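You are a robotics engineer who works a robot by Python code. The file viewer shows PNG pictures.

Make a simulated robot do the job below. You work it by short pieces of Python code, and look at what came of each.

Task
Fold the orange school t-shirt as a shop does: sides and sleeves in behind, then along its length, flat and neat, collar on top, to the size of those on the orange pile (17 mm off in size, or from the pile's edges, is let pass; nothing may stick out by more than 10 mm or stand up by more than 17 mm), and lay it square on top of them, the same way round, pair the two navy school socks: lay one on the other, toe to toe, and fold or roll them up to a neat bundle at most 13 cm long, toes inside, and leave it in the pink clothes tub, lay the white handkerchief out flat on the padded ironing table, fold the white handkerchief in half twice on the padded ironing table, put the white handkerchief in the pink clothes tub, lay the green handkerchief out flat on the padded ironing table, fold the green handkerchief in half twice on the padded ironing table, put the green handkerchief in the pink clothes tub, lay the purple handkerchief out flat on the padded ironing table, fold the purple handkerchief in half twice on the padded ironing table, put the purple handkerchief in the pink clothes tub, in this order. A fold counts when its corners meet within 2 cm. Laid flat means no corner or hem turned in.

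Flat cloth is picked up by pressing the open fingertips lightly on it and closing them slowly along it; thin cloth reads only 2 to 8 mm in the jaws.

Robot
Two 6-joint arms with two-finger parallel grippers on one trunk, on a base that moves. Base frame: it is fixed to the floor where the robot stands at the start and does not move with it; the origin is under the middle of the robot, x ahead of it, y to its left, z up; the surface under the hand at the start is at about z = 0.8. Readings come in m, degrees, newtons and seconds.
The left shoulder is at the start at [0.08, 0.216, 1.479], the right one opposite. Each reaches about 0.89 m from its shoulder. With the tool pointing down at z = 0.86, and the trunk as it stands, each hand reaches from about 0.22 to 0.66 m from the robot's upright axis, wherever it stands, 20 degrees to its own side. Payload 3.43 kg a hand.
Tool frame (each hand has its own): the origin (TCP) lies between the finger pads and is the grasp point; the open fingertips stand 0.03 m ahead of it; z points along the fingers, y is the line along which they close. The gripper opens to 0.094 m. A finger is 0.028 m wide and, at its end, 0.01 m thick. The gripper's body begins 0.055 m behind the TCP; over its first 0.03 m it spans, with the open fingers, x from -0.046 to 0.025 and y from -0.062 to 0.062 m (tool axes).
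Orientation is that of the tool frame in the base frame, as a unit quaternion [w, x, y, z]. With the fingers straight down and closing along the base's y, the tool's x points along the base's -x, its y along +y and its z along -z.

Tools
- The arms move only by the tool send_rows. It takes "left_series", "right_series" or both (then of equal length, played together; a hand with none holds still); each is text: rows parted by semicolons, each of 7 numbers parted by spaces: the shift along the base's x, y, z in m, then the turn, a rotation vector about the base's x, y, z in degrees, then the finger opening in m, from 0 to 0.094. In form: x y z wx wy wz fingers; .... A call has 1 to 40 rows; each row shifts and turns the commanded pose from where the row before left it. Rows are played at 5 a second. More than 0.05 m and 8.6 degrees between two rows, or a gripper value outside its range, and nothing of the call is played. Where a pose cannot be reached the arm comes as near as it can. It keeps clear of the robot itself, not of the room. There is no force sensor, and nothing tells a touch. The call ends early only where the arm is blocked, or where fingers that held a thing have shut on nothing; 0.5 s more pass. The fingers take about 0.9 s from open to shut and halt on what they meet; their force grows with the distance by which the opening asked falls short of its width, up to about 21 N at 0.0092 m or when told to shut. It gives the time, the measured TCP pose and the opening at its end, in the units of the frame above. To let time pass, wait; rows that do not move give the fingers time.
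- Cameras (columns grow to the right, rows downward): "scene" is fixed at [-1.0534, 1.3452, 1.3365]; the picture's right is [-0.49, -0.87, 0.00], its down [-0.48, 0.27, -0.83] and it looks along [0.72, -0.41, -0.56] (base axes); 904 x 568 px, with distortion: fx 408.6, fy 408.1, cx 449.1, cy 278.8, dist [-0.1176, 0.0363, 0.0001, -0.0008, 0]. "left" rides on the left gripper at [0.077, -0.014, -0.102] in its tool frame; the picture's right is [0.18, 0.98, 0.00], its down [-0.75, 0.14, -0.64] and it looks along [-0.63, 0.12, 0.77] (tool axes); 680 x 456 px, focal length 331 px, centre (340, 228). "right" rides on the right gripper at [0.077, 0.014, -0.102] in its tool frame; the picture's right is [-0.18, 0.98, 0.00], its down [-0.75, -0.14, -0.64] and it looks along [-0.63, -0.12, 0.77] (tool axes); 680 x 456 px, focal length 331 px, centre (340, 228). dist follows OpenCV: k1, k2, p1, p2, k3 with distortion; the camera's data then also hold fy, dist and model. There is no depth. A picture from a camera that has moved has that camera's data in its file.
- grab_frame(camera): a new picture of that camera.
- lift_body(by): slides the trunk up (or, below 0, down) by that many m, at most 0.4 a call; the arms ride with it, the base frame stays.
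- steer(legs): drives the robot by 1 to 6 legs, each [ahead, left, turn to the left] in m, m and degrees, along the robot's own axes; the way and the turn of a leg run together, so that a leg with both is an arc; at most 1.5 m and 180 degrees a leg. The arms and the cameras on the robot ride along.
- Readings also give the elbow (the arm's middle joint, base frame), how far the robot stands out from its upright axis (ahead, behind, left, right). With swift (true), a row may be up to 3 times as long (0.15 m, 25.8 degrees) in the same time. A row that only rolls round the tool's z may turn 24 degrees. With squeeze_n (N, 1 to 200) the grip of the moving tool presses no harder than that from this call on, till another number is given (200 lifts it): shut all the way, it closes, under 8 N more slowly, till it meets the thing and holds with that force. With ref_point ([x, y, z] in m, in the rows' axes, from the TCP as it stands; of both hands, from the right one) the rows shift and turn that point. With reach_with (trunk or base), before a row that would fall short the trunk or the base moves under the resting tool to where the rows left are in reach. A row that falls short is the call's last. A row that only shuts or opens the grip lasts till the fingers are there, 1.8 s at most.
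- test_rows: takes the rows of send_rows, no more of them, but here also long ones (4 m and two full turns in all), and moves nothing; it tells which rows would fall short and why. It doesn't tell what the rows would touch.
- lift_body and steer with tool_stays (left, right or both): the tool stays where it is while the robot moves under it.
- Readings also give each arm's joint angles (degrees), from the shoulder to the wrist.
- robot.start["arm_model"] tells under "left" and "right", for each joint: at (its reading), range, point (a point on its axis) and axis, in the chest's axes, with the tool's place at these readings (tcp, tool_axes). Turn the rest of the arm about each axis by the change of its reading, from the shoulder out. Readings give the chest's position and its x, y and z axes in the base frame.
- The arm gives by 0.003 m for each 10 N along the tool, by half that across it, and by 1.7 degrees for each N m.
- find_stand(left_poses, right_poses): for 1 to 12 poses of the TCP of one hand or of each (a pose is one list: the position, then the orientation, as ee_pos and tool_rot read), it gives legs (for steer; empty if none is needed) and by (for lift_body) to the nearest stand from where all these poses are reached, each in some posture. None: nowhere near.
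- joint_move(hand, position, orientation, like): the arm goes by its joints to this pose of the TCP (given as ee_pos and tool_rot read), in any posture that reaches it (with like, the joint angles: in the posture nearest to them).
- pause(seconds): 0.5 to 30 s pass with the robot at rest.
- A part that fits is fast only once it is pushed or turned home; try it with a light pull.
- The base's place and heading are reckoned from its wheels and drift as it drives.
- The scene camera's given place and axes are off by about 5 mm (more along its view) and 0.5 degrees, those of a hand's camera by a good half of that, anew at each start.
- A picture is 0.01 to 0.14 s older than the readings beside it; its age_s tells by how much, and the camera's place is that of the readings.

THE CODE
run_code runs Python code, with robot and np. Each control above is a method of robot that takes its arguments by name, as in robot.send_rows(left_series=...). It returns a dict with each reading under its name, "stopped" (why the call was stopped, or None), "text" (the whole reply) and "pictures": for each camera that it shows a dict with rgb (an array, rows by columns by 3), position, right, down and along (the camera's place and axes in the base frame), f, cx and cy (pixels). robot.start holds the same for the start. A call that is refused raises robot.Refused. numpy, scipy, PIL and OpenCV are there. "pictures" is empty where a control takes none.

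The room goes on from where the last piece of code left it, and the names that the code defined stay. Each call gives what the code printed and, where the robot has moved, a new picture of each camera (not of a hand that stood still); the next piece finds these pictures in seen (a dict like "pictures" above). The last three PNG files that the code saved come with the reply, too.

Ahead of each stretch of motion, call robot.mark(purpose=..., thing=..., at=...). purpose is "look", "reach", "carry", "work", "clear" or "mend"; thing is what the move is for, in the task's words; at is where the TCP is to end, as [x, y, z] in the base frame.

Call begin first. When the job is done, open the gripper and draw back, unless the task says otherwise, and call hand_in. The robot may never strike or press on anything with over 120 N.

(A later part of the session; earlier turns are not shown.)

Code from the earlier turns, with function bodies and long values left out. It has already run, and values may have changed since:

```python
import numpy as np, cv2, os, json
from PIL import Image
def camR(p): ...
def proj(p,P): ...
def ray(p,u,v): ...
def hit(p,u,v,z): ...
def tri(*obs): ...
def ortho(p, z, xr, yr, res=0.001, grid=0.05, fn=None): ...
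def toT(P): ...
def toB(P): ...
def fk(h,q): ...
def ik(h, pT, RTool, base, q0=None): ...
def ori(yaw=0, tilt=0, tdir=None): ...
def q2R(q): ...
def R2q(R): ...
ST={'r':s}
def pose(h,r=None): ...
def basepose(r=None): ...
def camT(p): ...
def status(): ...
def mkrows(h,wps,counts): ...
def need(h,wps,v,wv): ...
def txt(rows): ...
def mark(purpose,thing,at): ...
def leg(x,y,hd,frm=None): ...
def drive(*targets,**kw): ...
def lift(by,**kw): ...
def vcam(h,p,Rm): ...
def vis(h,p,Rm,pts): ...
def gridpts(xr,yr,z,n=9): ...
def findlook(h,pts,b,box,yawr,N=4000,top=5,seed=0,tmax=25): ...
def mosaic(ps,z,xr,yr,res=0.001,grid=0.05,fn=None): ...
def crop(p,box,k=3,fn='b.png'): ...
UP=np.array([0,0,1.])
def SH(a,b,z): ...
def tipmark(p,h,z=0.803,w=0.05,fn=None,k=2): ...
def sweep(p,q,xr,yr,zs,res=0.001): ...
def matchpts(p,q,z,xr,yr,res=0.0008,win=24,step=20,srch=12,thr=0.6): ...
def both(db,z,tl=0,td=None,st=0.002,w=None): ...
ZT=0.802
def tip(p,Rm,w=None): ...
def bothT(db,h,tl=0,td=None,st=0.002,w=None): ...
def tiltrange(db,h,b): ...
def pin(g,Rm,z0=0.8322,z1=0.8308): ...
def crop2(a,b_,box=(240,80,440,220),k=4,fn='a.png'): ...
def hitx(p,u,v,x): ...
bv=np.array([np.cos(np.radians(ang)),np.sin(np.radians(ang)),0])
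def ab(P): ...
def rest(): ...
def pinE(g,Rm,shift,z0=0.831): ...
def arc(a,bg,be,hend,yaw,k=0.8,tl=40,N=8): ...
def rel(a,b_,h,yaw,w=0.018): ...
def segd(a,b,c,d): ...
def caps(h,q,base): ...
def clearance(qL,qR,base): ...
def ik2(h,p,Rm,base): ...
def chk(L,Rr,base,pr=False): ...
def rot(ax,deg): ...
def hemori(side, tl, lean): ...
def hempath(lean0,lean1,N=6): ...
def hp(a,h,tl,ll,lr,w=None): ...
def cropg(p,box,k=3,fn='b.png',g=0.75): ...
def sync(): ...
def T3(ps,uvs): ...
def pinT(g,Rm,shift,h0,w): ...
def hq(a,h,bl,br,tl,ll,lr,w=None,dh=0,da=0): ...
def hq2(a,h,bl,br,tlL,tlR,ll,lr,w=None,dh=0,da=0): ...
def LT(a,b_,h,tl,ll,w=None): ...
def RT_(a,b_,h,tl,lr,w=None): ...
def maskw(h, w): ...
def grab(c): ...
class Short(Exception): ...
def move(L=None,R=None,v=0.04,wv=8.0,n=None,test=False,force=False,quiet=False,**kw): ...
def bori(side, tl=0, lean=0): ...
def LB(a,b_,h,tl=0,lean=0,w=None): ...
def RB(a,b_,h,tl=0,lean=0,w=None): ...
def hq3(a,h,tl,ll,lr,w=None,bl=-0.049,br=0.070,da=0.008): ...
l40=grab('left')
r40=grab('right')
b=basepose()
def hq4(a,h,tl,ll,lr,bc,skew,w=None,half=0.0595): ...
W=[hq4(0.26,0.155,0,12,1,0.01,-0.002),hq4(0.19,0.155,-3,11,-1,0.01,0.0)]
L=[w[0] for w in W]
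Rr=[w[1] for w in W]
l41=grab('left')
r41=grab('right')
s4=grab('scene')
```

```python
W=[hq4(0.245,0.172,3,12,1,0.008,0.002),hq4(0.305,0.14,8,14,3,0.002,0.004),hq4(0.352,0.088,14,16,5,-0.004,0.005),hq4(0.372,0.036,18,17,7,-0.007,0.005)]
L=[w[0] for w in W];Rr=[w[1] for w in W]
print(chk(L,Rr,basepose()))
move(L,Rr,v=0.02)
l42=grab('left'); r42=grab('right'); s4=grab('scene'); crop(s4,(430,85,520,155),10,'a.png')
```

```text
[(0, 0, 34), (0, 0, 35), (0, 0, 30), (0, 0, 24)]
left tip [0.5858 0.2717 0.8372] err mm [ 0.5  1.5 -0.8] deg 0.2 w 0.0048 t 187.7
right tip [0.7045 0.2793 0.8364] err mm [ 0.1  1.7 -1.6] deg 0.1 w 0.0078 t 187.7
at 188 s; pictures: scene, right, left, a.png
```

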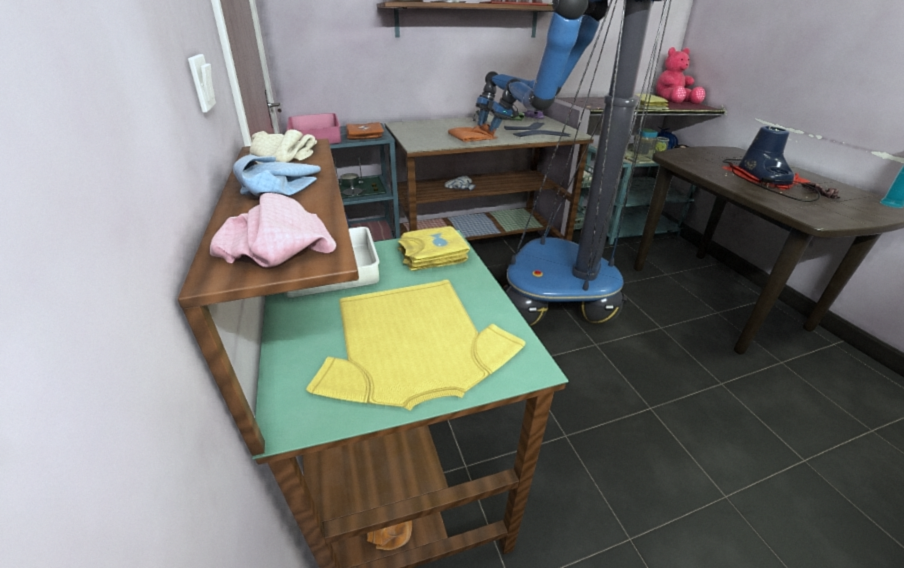

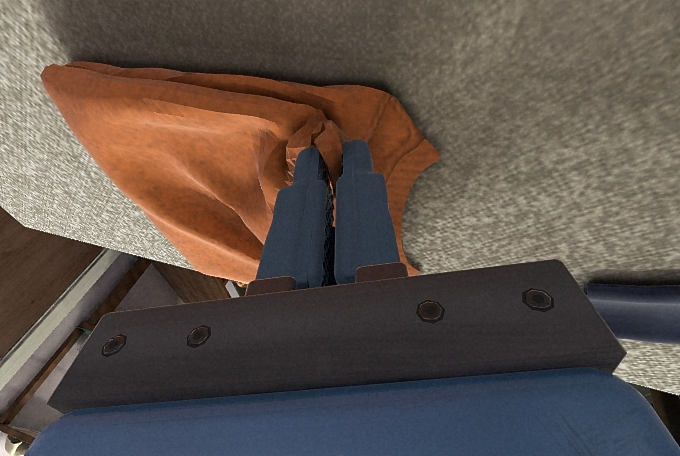

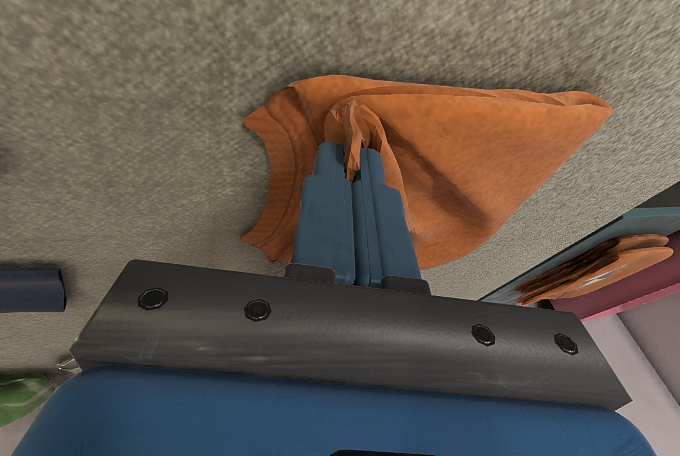

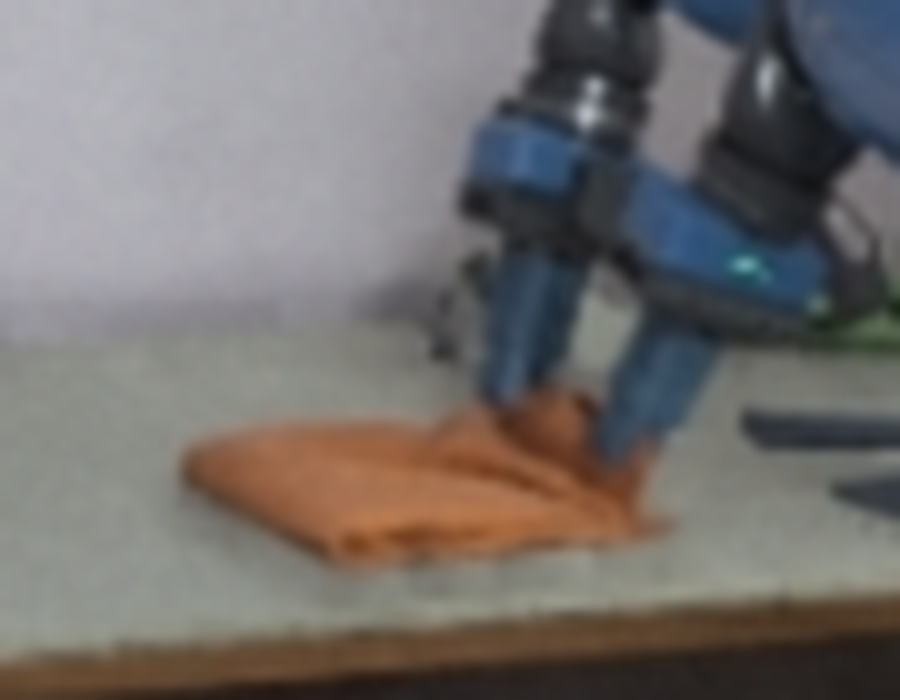

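```python
W=[hq4(0.376,0.030,18,17,7,-0.007,0.005,half=0.062),hq4(0.378,0.030,18,17,7,-0.007,0.005,0.022,half=0.062),hq4(0.415,0.034,14,17,7,-0.007,0.005,0.026,half=0.064),hq4(0.41,0.08,8,15,5,-0.007,0.004,0.04,half=0.068),hq4(0.30,0.14,0,9,2,0.01,0.0,0.094,half=0.085)]
L=[w[0] for w in W];Rr=[w[1] for w in W]
print(chk(L,Rr,basepose()))
mark('clear','orange school t-shirt',Rr[-1][0])
move(L,Rr,v=[0.01,0.01,0.01,0.02,0.03],n=[1,3,1,1,1])
l43=grab('left'); r43=grab('right'); s4=grab('scene'); crop(s4,(430,95,520,155),10,'a.png')
A=mosaic([l43],0.822,(0.5,0.8),(0.18,0.5),0.0004,0.02);B=mosaic([r43],0.822,(0.5,0.8),(0.18,0.5),0.0004,0.02)
Image.fromarray(np.hstack([A,B])).save('b.png')
```

```text
[(0, 0, 25), (0, 0, 24), (0, 0, 16), (0, 0, 22), (0, 0, 47)]
left tip [0.5676 0.3366 0.9416] err mm [ 0.4  1.4 -0.4] deg 0.3 w 0.0938 t 196.5
right tip [0.7354 0.3613 0.9413] err mm [ 0.1  1.5 -0.7] deg 0.1 w 0.0938 t 196.5
at 197 s; pictures: scene, right, left, a.png, b.png
```

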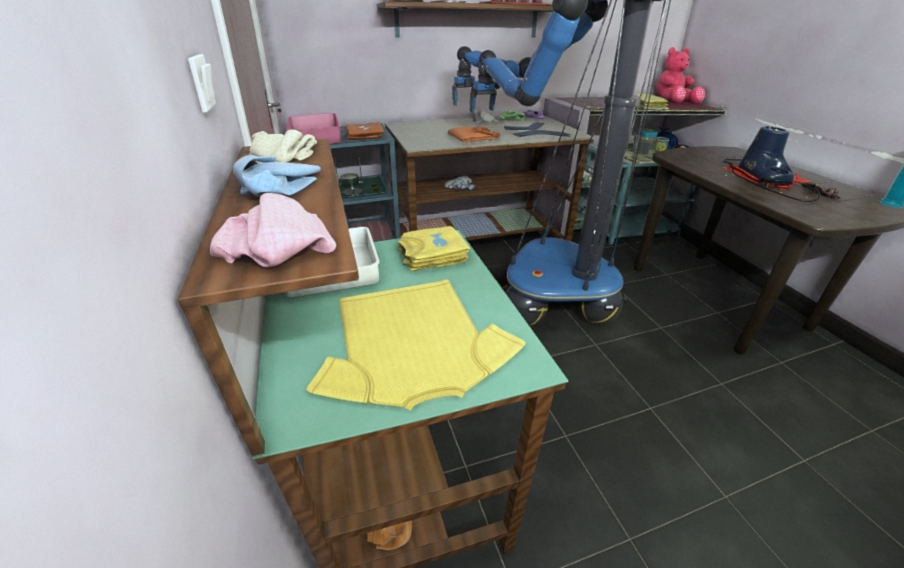

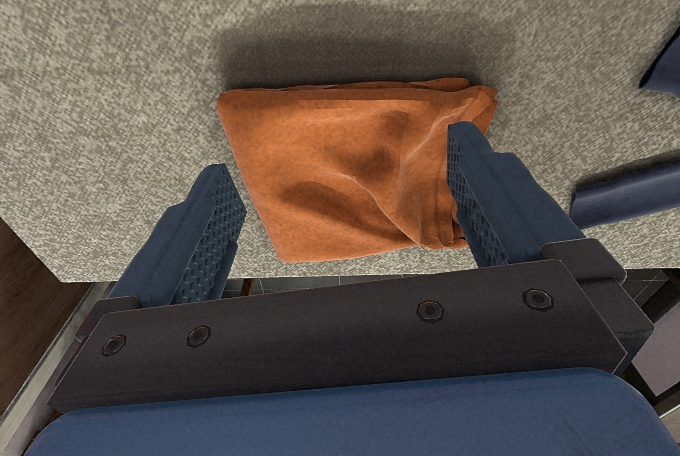

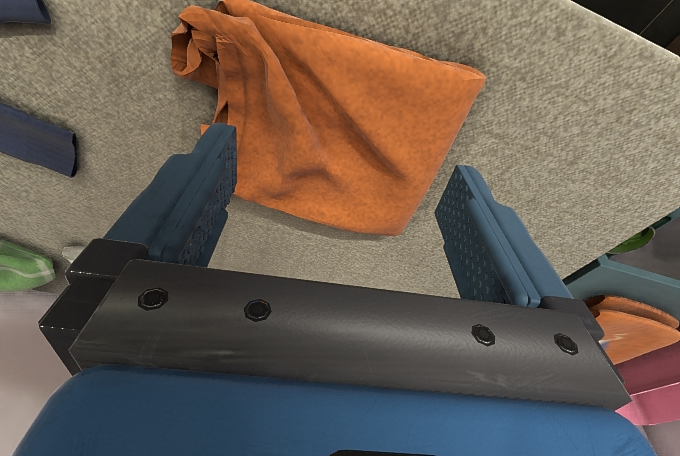

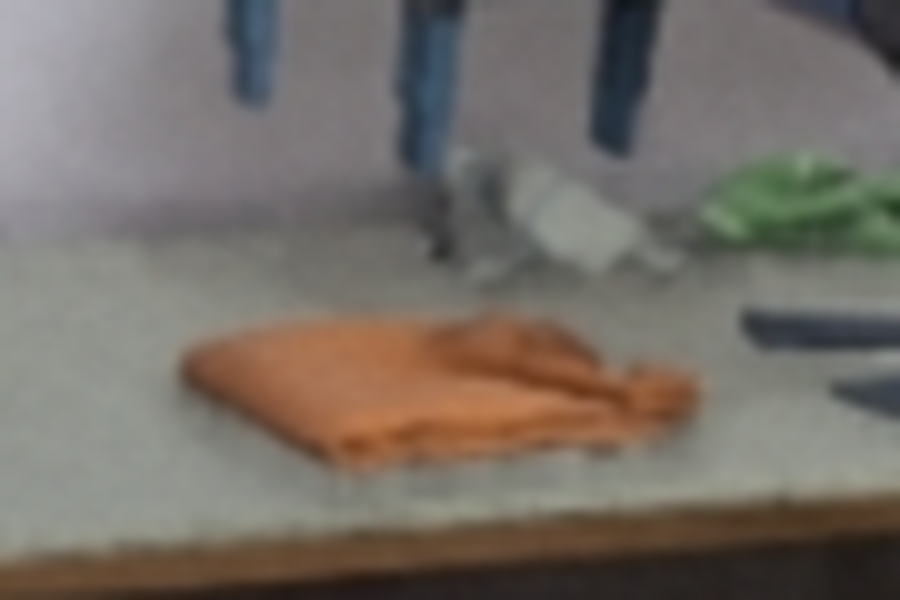

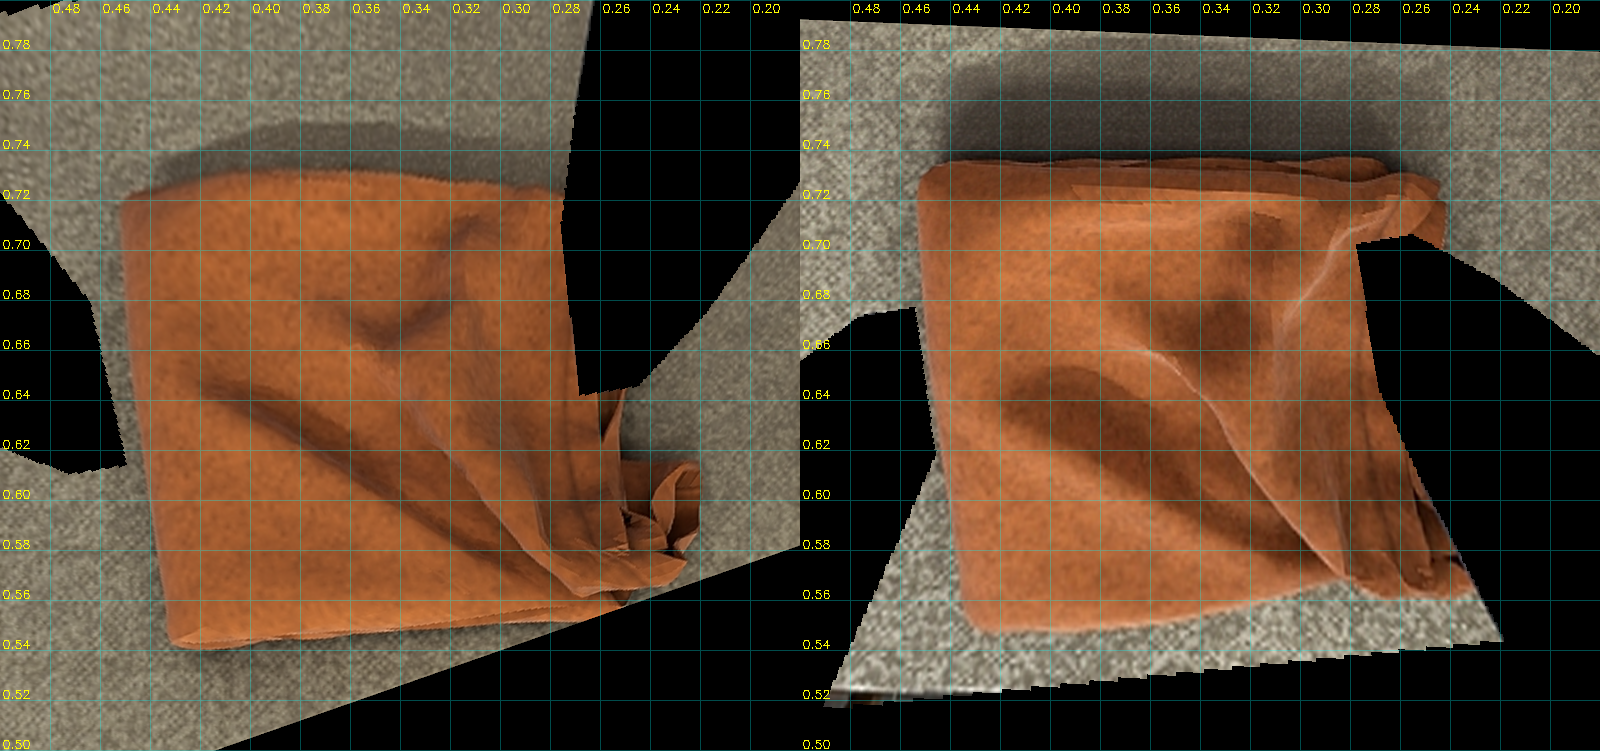

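```python
cropg(l43,(160,0,340,160),7,'a.png',0.65); cropg(r43,(380,60,520,260),5,'b.png',0.65)
```

```text
at 197 s; pictures: a.png, b.png
```

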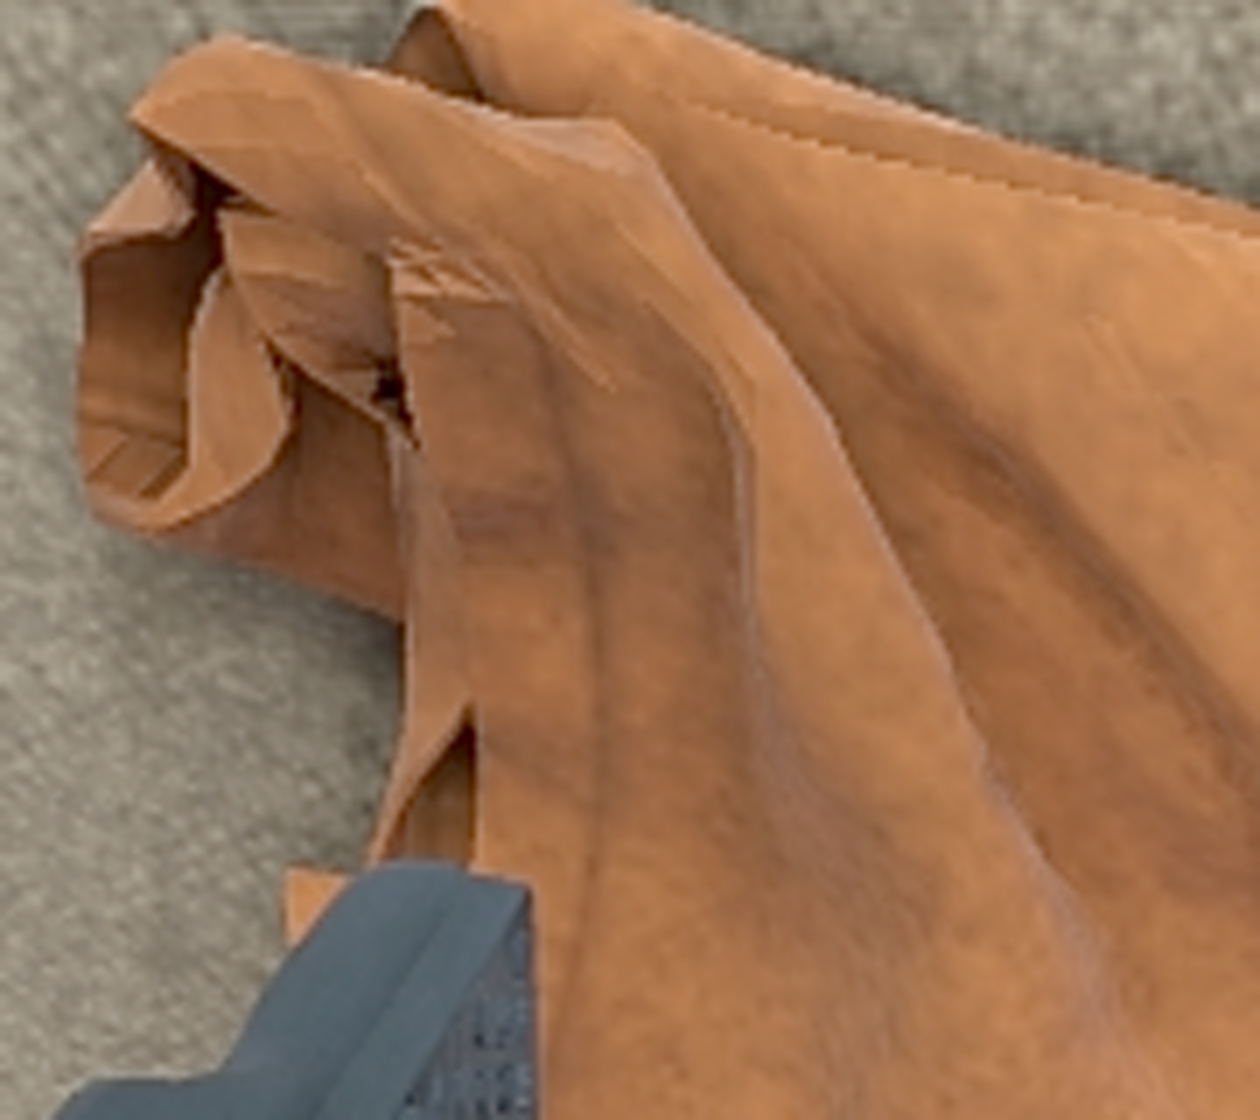

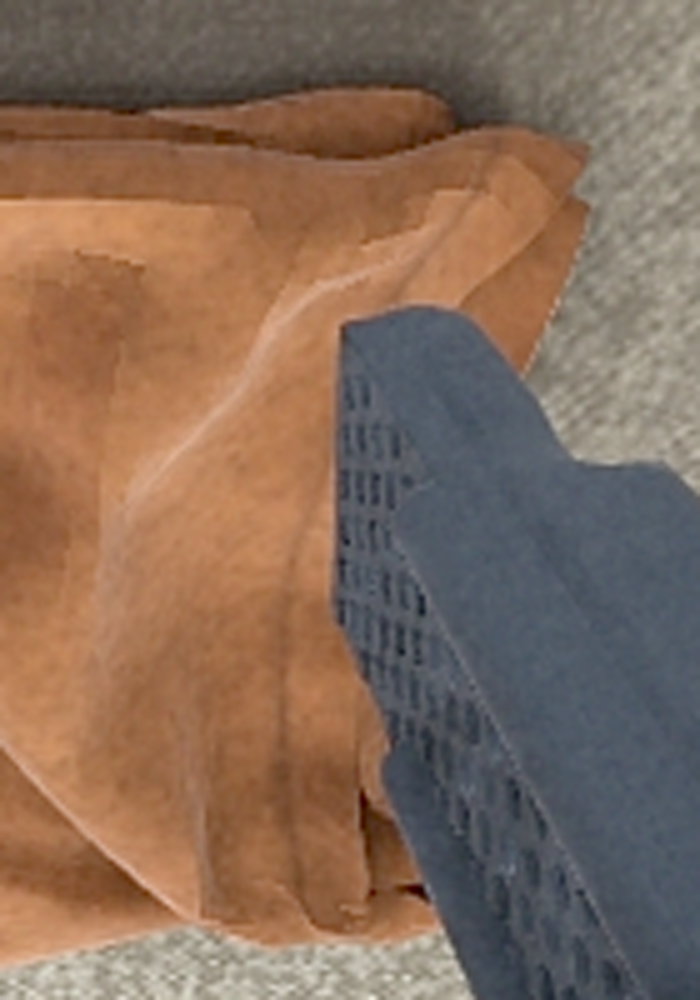

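```python
print('before release far',ab(tri((r42,41,73),(r43,217,98))[0]),tri((r42,41,73),(r43,217,98))[1],'near',ab(tri((l42,612,110),(l43,486,76))[0]),tri((l42,612,110),(l43,486,76))[1])
for z in(0.812,0.818): print(z,ab(hit(r42,41,73,z)),ab(hit(l42,612,110,z)),ab(hit(r43,217,98,z)),ab(hit(l43,486,76,z)))
print('stereo now',ab(tri((r43,217,98),(l43,400,235))[0]),ab(tri((r43,282,261),(l43,486,76))[0]))
print('neck',ab(hit(l42,244,121,0.804)),ab(hit(r42,441,157,0.804)),'shoulder now',ab(hit(r43,466,79,0.812)),ab(hit(l43,220,1,0.812)))
print('jut',ab(hit(l43,172,36,0.812)),ab(hit(l43,172,68,0.812)),ab(hit(r43,497,90,0.812)),ab(hit(l43,201,125,0.806)))
for nm,a,b_ in[('ridge',(249,20),(419,244)),('pleat',(216,38),(450,246)),('mid',(327,165),(335,172))]:
    X,e=tri((l43,*a),(r43,*b_)); print(nm,ab(X),np.abs(e).max())
```

```text
before release far [0.2082 0.1025 0.8199] [array([0.3, 0.5]), array([-0.2, -0.4])] near [ 0.2009 -0.0841  0.8201] [array([ 1.7, -1.6]), array([-1.1,  1.4])]
0.812 [0.1947 0.1001 0.812 ] [ 0.1853 -0.076   0.812 ] [0.2048 0.0998 0.812 ] [ 0.1968 -0.0822  0.812 ]
0.818 [0.2051 0.1022 0.818 ] [ 0.1968 -0.0811  0.818 ] [0.2074 0.1017 0.818 ] [ 0.1996 -0.0844  0.818 ]
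stereo now [0.2039 0.1003 0.8145] [ 0.1997 -0.084   0.8167]
neck [ 0.4052 -0.0704  0.804 ] [0.4177 0.0409 0.804 ] shoulder now [0.3931 0.0784 0.812 ] [ 0.3857 -0.0929  0.812 ]
jut [ 0.4205 -0.0652  0.812 ] [ 0.4248 -0.0422  0.812 ] [0.417  0.0657 0.812 ] [0.4119 0.0071 0.806 ]
ridge [ 0.3598 -0.0874  0.8171] 10.3
pleat [ 0.3828 -0.0785  0.833 ] 1.7
mid [0.2902 0.02   0.8163] 9.3
at 197 s; pictures: none, as the robot has not moved
```

```python
sync(); b=basepose()
for ll,lr in((6,0),(6,-3),(8,-5)):
    print(chk([LT(0.214,-0.064,0.009,0,ll)],[RT_(0.215,0.081,0.009,0,lr)],b))
mark('reach','orange school t-shirt',SH(0.215,0.081,0.842))
L=[LT(0.214,-0.064,0.055,0,5,0.04)]; Rr=[RT_(0.215,0.081,0.055,0,-3,0.034)]
move(L,Rr,v=0.03)
l44=grab('left'); r44=grab('right')
Image.fromarray(np.hstack([tipmark(l44,'left',0.816,0.04)[:600,300:1100],tipmark(r44,'right',0.816,0.034)[:600,300:1100]])).save('a.png')
```

```text
[(0, 14, 48)]
[(0, 9, 40)]
[(0, 6, 41)]
left tip [0.565  0.4222 0.8571] err mm [-0.6  0.1  0.1] deg 0.4 w 0.0397 t 198.1
right tip [0.7092 0.4421 0.8566] err mm [ 0.1 -0.  -0.4] deg 0.4 w 0.0338 t 198.1
at 198 s; pictures: scene, right, left, a.png
```

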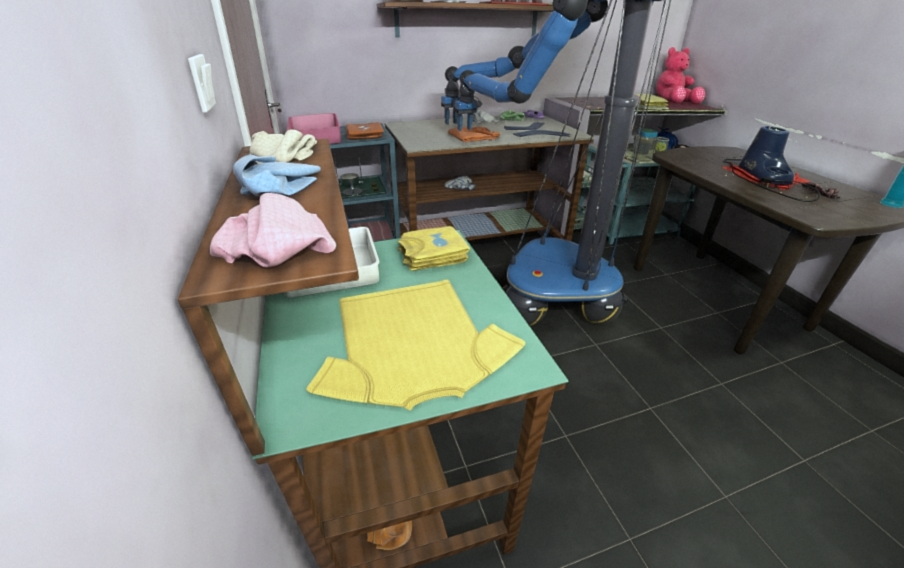

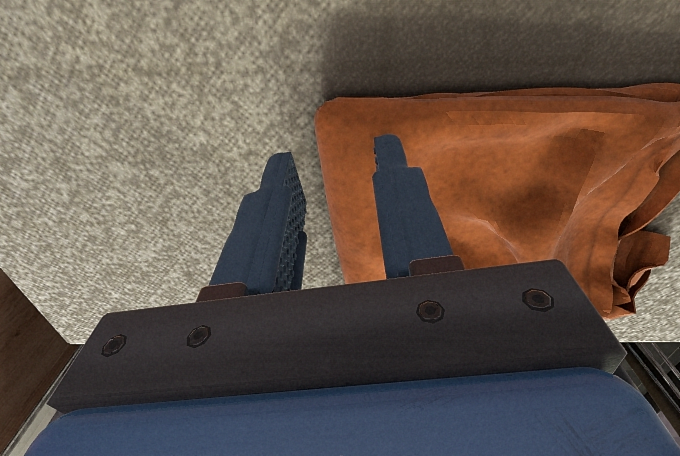

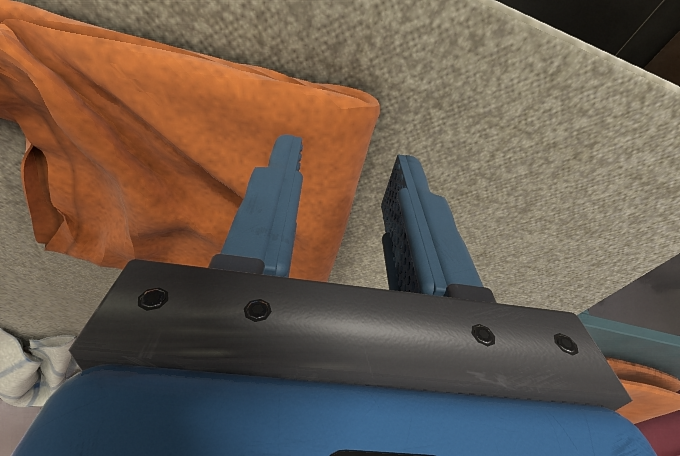

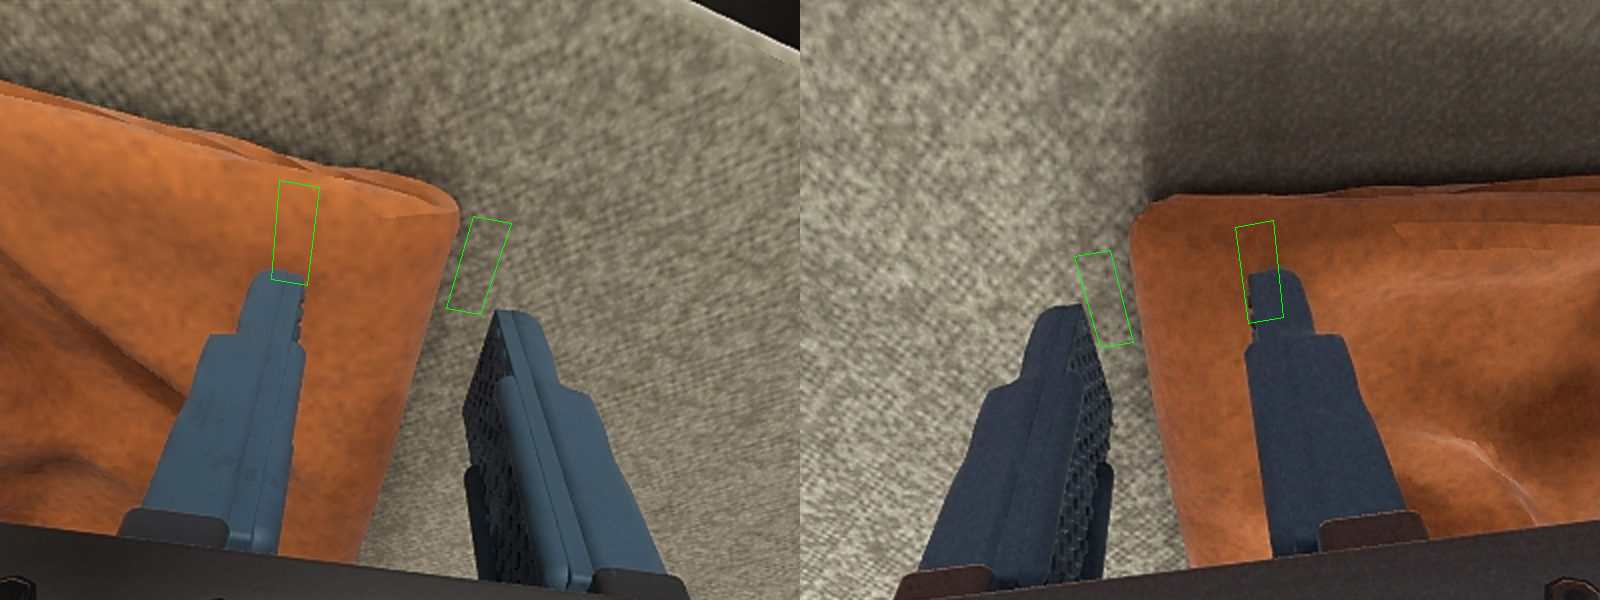

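```python
import inspect
status()
pl=grab('left'); pr=grab('right'); ps=grab('scene')
from PIL import Image
Image.fromarray(pl['rgb']).save('a.png');Image.fromarray(pr['rgb']).save('b.png');Image.fromarray(ps['rgb']).save('c.png')
```

```text
left [0.5624 0.4217 0.887 ] z-axis [ 0.089  0.016 -0.996] yaw 7.9 w 0.0397 q [-24.3, 26.1, 0.0, 72.6, 1.0, -93.5, -11.9]
right [0.7078 0.4417 0.8866] z-axis [ 0.048  0.013 -0.999] yaw -171.6 w 0.0338 q [-12.3, 49.0, 0.0, 31.7, -2.0, -78.5, -131.6]
base [ 0.1554  0.0337 44.3     1.3891] t 198.1 stopped None
at 198 s; pictures: a.png, b.png, c.png
```

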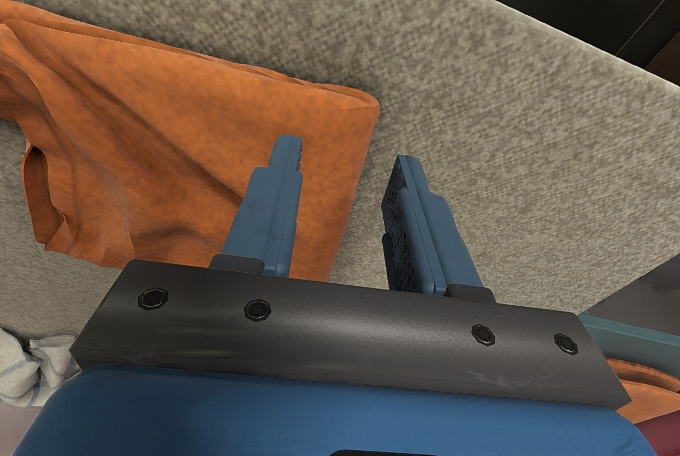

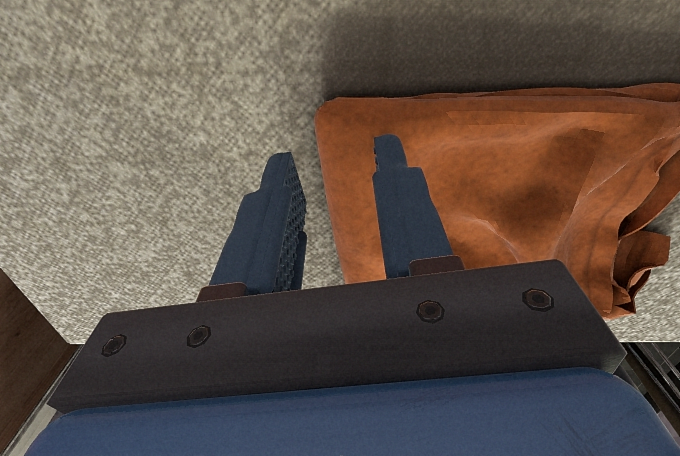

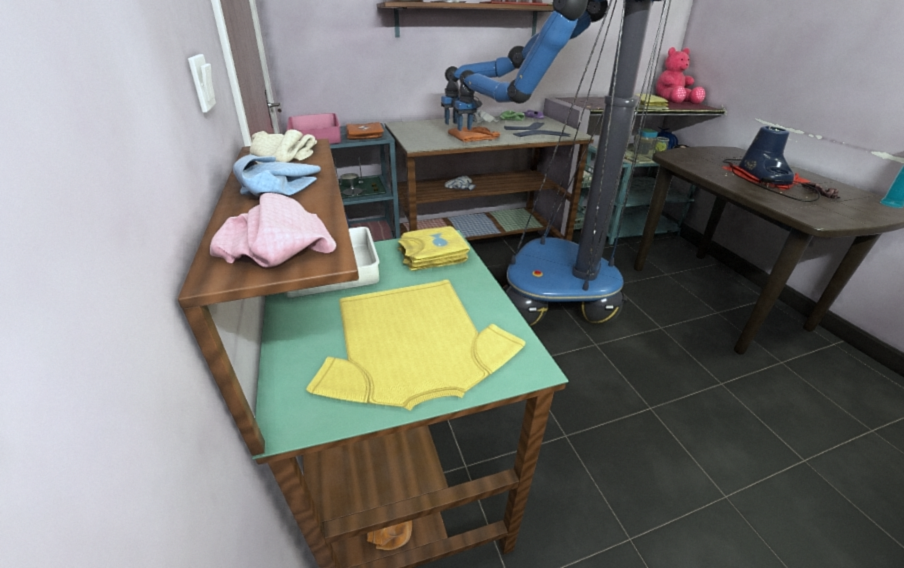

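```python
b0=(0.1554,0.0337,44.3)
for cz in (1.389,1.37,1.36,1.35):
    print(cz, chk([LT(0.214,-0.062,0.009,0,5,0.04)],[RT_(0.215,0.081,0.009,0,-3,0.034)],b0+(cz,),pr=True))
print(ST['r']['text'])
```

```text
[-24.  27.   0.  62.   1. -85. -12.] [ -12.   54.    0.   12.   -2.  -63. -131.] (0, 9, 35)
1.389 [(0, 9, 35)]
[-24.  27.   0.  66.   1. -88. -12.] [ -12.   56.    0.   12.   -2.  -66. -131.] (0, 2, 35)
1.37 [(0, 2, 35)]
[-24.  27.   0.  68.   1. -90. -12.] [ -12.   53.    0.   20.   -2.  -71. -131.] (0, 0, 32)
1.36 [(0, 0, 32)]
[-24.  27.   0.  70.   1. -92. -12.] [ -12.   50.    0.   28.   -2.  -76. -131.] (0, 0, 30)
1.35 [(0, 0, 30)]
clock: 198.1
left_ee_pos: [0.6398, 0.2911, 0.887]
left_tool_rot: [0.045, 0.039, 0.998, 0.0]
left_width: 0.0397
left_joint angles: [-24.3, 26.1, 0.0, 72.6, 1.0, -93.5, -11.9]
left_elbow: [0.304, 0.251, 1.08]
right_ee_pos: [0.7861, 0.2794, 0.8866]
right_tool_rot: [-0.002, 0.999, -0.035, 0.025]
right_width: 0.0338
right_joint angles: [-12.3, 49.0, 0.0, 31.7, -2.0, -78.5, -131.6]
right_elbow: [0.555, 0.066, 1.179]
left joints allow a turn about the tool's z of: [160.0, -180.0]
right joints allow a turn about the tool's z of: [300.0, -40.0]
trunk travel left (down, up): [-0.721, 0.119]
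robot x, y, heading: [0.1588, 0.0023, 31.9]
stands out: [0.75, 0.36, 0.36, 0.33]
chest position: [0.159, -0.0005, 1.3891]
chest axes: [[0.8502, 0.5265, 0.0002], [-0.5265, 0.8502, 0.0004], [0.0, -0.0005, 1.0]]
at 198 s; pictures: none, as the robot has not moved
```

```python
mark('reach','orange school t-shirt',SH(0.214,-0.062,ZT+0.04))
lift(-0.03)
move(L=[LT(0.214,-0.062,0.009,0,5,0.04)],R=[RT_(0.215,0.081,0.009,0,-3,0.034)],n=[2])
pl=grab('left'); pr=grab('right')
crop2(pl,pr,(170,40,510,300),2,'a.png')
```

```text
left [0.5626 0.4221 0.8574] z-axis [ 0.09   0.016 -0.996] yaw 7.9 w 0.0397 q [-24.3, 26.1, 0.0, 72.5, 0.9, -93.4, -11.9]
right [0.7077 0.4419 0.8568] z-axis [ 0.048  0.013 -0.999] yaw -171.6 w 0.0338 q [-12.2, 49.1, 0.0, 31.5, -2.0, -78.4, -131.7]
base [ 0.1552  0.0342 44.3     1.3596] t 199.2 stopped None
left tip [0.5673 0.422  0.8111] err mm [-0.  -0.3  0.1] deg 0.4 w 0.0397 t 200.1
right tip [0.7092 0.4423 0.8114] err mm [-0.1  0.4  0.4] deg 0.3 w 0.0339 t 200.1
at 200 s; pictures: scene, right, left, a.png
```

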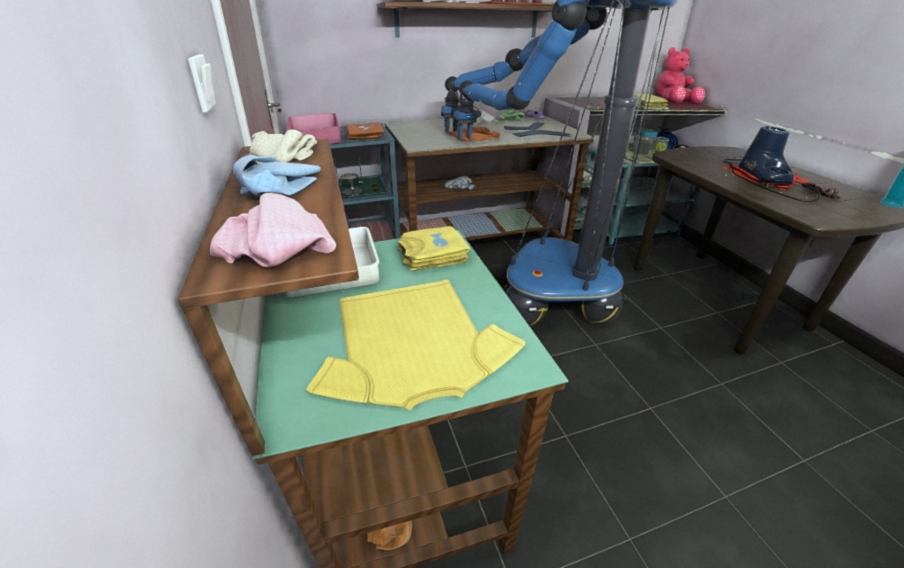

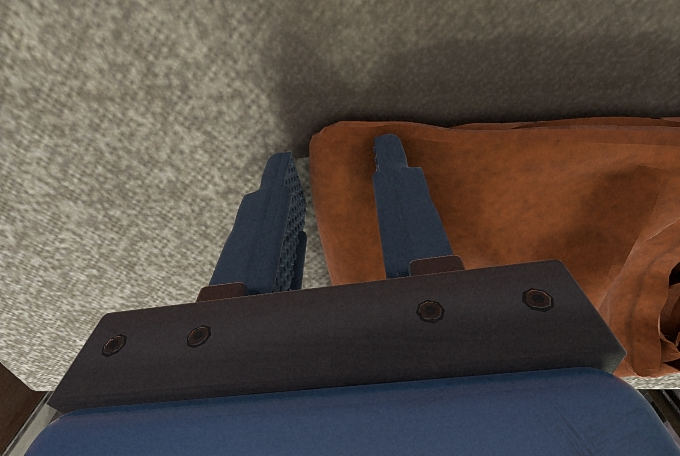

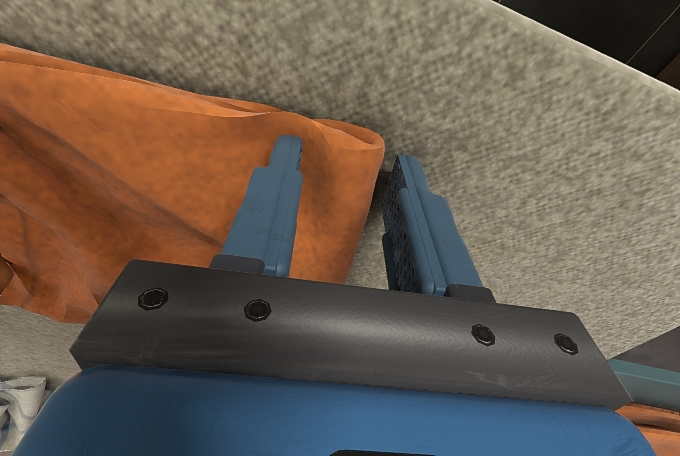

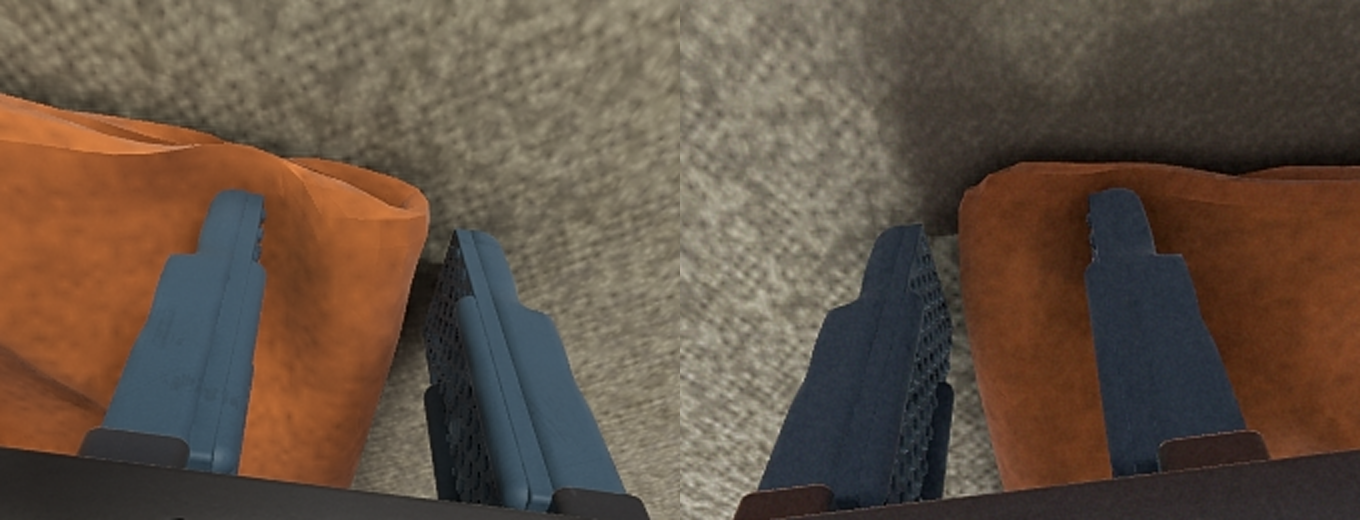

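```python
move(L=[LT(0.224,-0.062,0.007,0,5,0.0),(None,None,0.0)],R=[RT_(0.224,0.081,0.007,0,-3,0.0),(None,None,0.0)],n=[4,1])
pl=grab('left'); pr=grab('right')
crop2(pl,pr,(170,40,510,300),2,'a.png')
```

```text
left tip [0.569  0.4127 0.81  ] err mm [0.1 0.3 1. ] deg 0.2 w 0.0085 t 201.7
right tip [0.7102 0.4345 0.811 ] err mm [-0.5  1.5  1.9] deg 0.4 w 0.0078 t 201.7
at 202 s; pictures: scene, right, left, a.png
```

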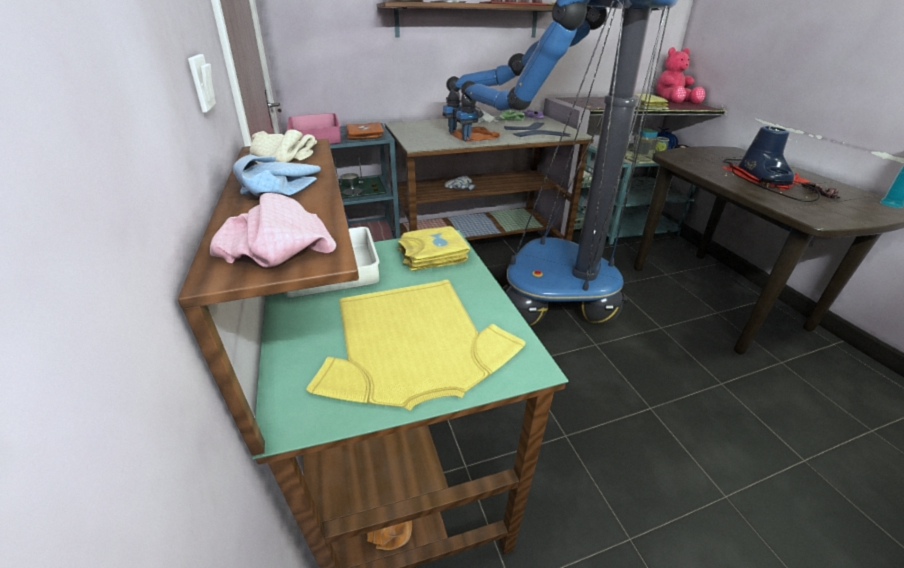

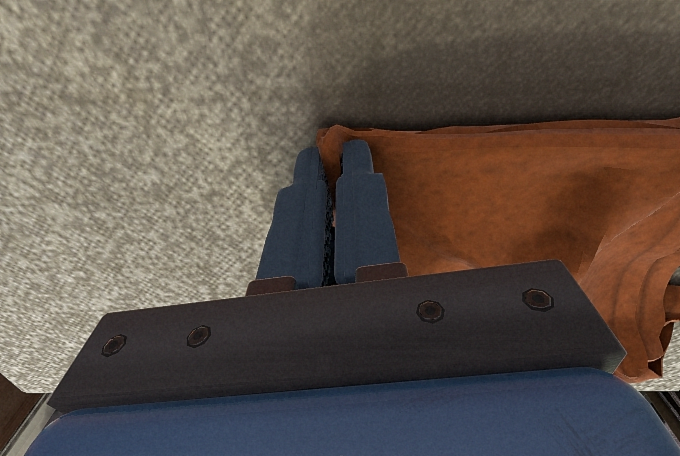

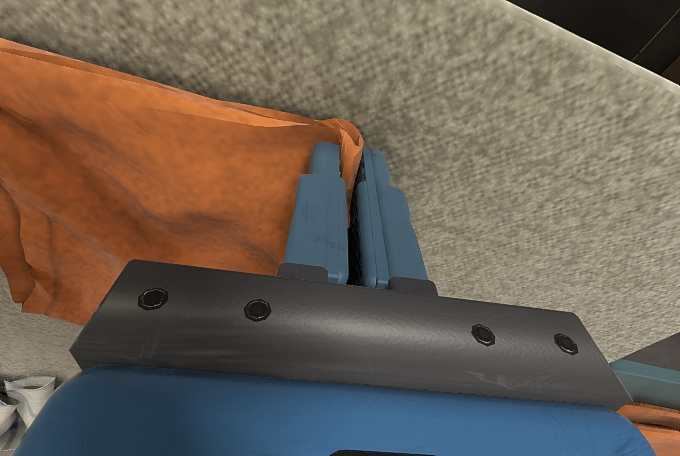

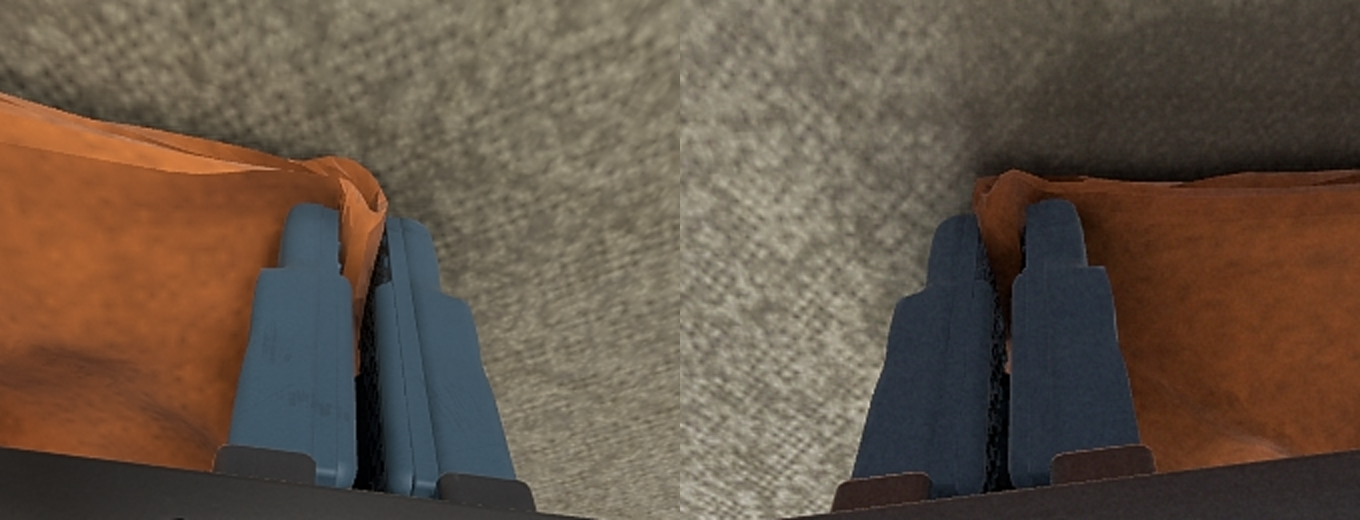

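```python
c0=(SH(0.224,-0.062,ZT+0.007)+SH(0.224,0.081,ZT+0.007))/2
def BP(c,dpsi,tl,half=0.0715,w=0.0):
    Z=rot(UP,dpsi); b_=Z@np.array([bv[0],bv[1],0.0])
    c=np.array(c,float)
    return tip(c-half*b_,Z@hemori(-1,tl,5),w), tip(c+half*b_,Z@hemori(1,tl,-3),w)
def ahead(base,d,l,z):
    t=np.radians(base[2]); return np.array([base[0]+d*np.cos(t)-l*np.sin(t),base[1]+d*np.sin(t)+l*np.cos(t),z])
b0=(0.1552,0.0342,44.3)
print(c0, ahead(b0,0.62,0,1), bv)
P=[BP(c0+[0,0,0.14],0,0),BP(c0+[0.003,-0.02,0.23],0,8),BP((c0+ahead(b0,0.64,0,0))/2*[1,1,0]+[0,0,1.08],-28,20),BP(ahead(b0,0.64,0,1.095),-56.5,30)]
print(chk([p[0] for p in P],[p[1] for p in P],b0+(1.4996,),pr=True))
b1=(0.22,0.866,0)
P2=[BP((0.86,0.866,1.095),-100.8,30),BP((0.99,0.864,1.06),-100.8,40),BP((0.93,0.864,1.0),-100.8,40),BP((0.85,0.864,0.92),-100.8,42),BP((0.762,0.864,0.855),-100.8,45),BP((0.762,0.864,0.85),-100.8,60)]
for cz in (1.4996,1.45,1.40):
    print(cz,chk([p[0] for p in P2],[p[1] for p in P2],b1+(cz,),pr=True))
```

```text
[0.6397 0.4227 0.809 ] [0.5989 0.4672 1.    ] [0.9895 0.1444 0.    ]
[-26.  26.   0.  69.   1. -90. -10.] [ -12.   49.    0.   29.   -2.  -76. -132.] (0, 0, 29)
[ -31.   27.    0.   84.   -8. -105.   -7.] [  -8.   36.    0.   68.    4.  -96. -135.] (0, 0, 18)
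[ -24.   24.    0.   94.  -12. -101.  -45.] [ -11.   29.    0.   86.    2.  -95. -104.] (0, 0, 53)
[-15.  21.   0.  98.  -1. -89. -79.] [-20.  22.   0.  96. -14. -91. -70.] (0, 0, 53)
[(0, 0, 29), (0, 0, 18), (0, 0, 53), (0, 0, 53)]
[-15.  21.   0.  98.  -1. -89. -79.] [-20.  22.   0.  96. -14. -91. -70.] (0, 0, 53)
[-12.  35.   0.  65.  -2. -59. -82.] [-17.  36.   0.  63. -17. -62. -67.] (0, 0, 53)
[-14.  24.   0.  73.  -3. -56. -80.] [-19.  24.   0.  71. -19. -60. -63.] (0, 0, 53)
[-17.  10.   0.  76.  -6. -45. -75.] [-22.  11.   0.  75. -25. -51. -54.] (0, 0, 53)
[-21.  -2.   0.  77. -16. -32. -63.] [-29.   0.   0.  75. -38. -43. -37.] (0, 0, 53)
[-24.  -3.   0.  68. -68. -15. -12.] [-32.  -1.   0.  65. -73. -34.   0.] (0, 0, 53)
1.4996 [(0, 0, 53), (0, 0, 53), (0, 0, 53), (0, 0, 53), (0, 0, 53), (0, 0, 53)]
[-15.  25.   0. 102.  -1. -96. -79.] [-20.  26.   0. 100. -14. -99. -72.] (0, 0, 53)
[-12.  36.   0.  72.  -1. -67. -82.] [-17.  37.   0.  70. -16. -70. -69.] (0, 0, 53)
[-14.  24.   0.  81.  -3. -65. -80.] [-19.  25.   0.  79. -18. -68. -66.] (0, 0, 53)
[-17.   9.   0.  86.  -6. -54. -76.] [-22.  11.   0.  85. -23. -59. -59.] (0, 0, 53)
[-21.  -4.   0.  89. -13. -41. -67.] [-29.  -2.   0.  87. -32. -50. -44.] (0, 0, 53)
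[-24.  -7.   0.  82. -42. -21. -39.] [-32.  -5.   0.  80. -61. -38. -16.] (0, 0, 53)
1.45 [(0, 0, 53), (0, 0, 53), (0, 0, 53), (0, 0, 53), (0, 0, 53), (0, 0, 53)]
[ -15.   29.    0.  105.   -1. -104.  -80.] [ -20.   30.    0.  104.  -15. -106.  -74.] (0, 0, 53)
[-12.  38.   0.  77.  -1. -75. -82.] [-17.  39.   0.  76. -15. -77. -71.] (0, 0, 53)
[-14.  26.   0.  87.  -2. -73. -81.] [-19.  27.   0.  86. -17. -76. -69.] (0, 0, 53)
[-17.  10.   0.  95.  -5. -63. -77.] [-22.  11.   0.  93. -21. -68. -62.] (0, 0, 53)
[-21.  -5.   0.  99. -11. -50. -69.] [-29.  -3.   0.  97. -29. -58. -50.] (0, 0, 53)
[-24. -10.   0.  94. -30. -28. -52.] [-32.  -7.   0.  91. -51. -44. -28.] (0, 0, 53)
1.4 [(0, 0, 53), (0, 0, 53), (0, 0, 53), (0, 0, 53), (0, 0, 53), (0, 0, 53)]
at 202 s; pictures: none, as the robot has not moved
```

```python
mark('carry','orange school t-shirt',(0.76,0.866,0.88))
lift(0.14)
print(ST['r']['left_width'],ST['r']['right_width'])
P=[BP(c0+[0.008,-0.015,0.235],0,12),BP((c0+ahead(b0,0.64,0,0))/2*[1,1,0]+[0,0,1.085],-24,22),BP(ahead(b0,0.64,0,1.095),-56.5,30)]
move(L=[p[0] for p in P],R=[p[1] for p in P],v=0.025,wv=6)
pl=grab('left'); pr=grab('right'); ps=grab('scene')
crop(ps,(380,40,560,170),6,'a.png')
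```

```text
left [0.567  0.4119 0.9771] z-axis [ 0.082  0.009 -0.997] yaw 8.5 w 0.0082 q [-25.5, 26.5, 0.0, 68.5, 1.0, -90.3, -10.2]
right [0.7092 0.4336 0.9783] z-axis [ 0.057  0.002 -0.998] yaw -171.6 w 0.0074 q [-11.9, 48.7, 0.0, 28.9, -2.6, -75.6, -131.7]
base [ 0.1558  0.0347 44.3     1.4987] t 203.9 stopped None
0.0082 0.0074
left tip [0.5648 0.5338 1.0961] err mm [-1.  -0.6  1. ] deg 0.4 w 0.0078 t 207.6
right tip [0.6603 0.4277 1.0956] err mm [-0.6 -0.2  0.6] deg 0.1 w 0.0069 t 207.6
at 208 s; pictures: scene, right, left, a.png
```

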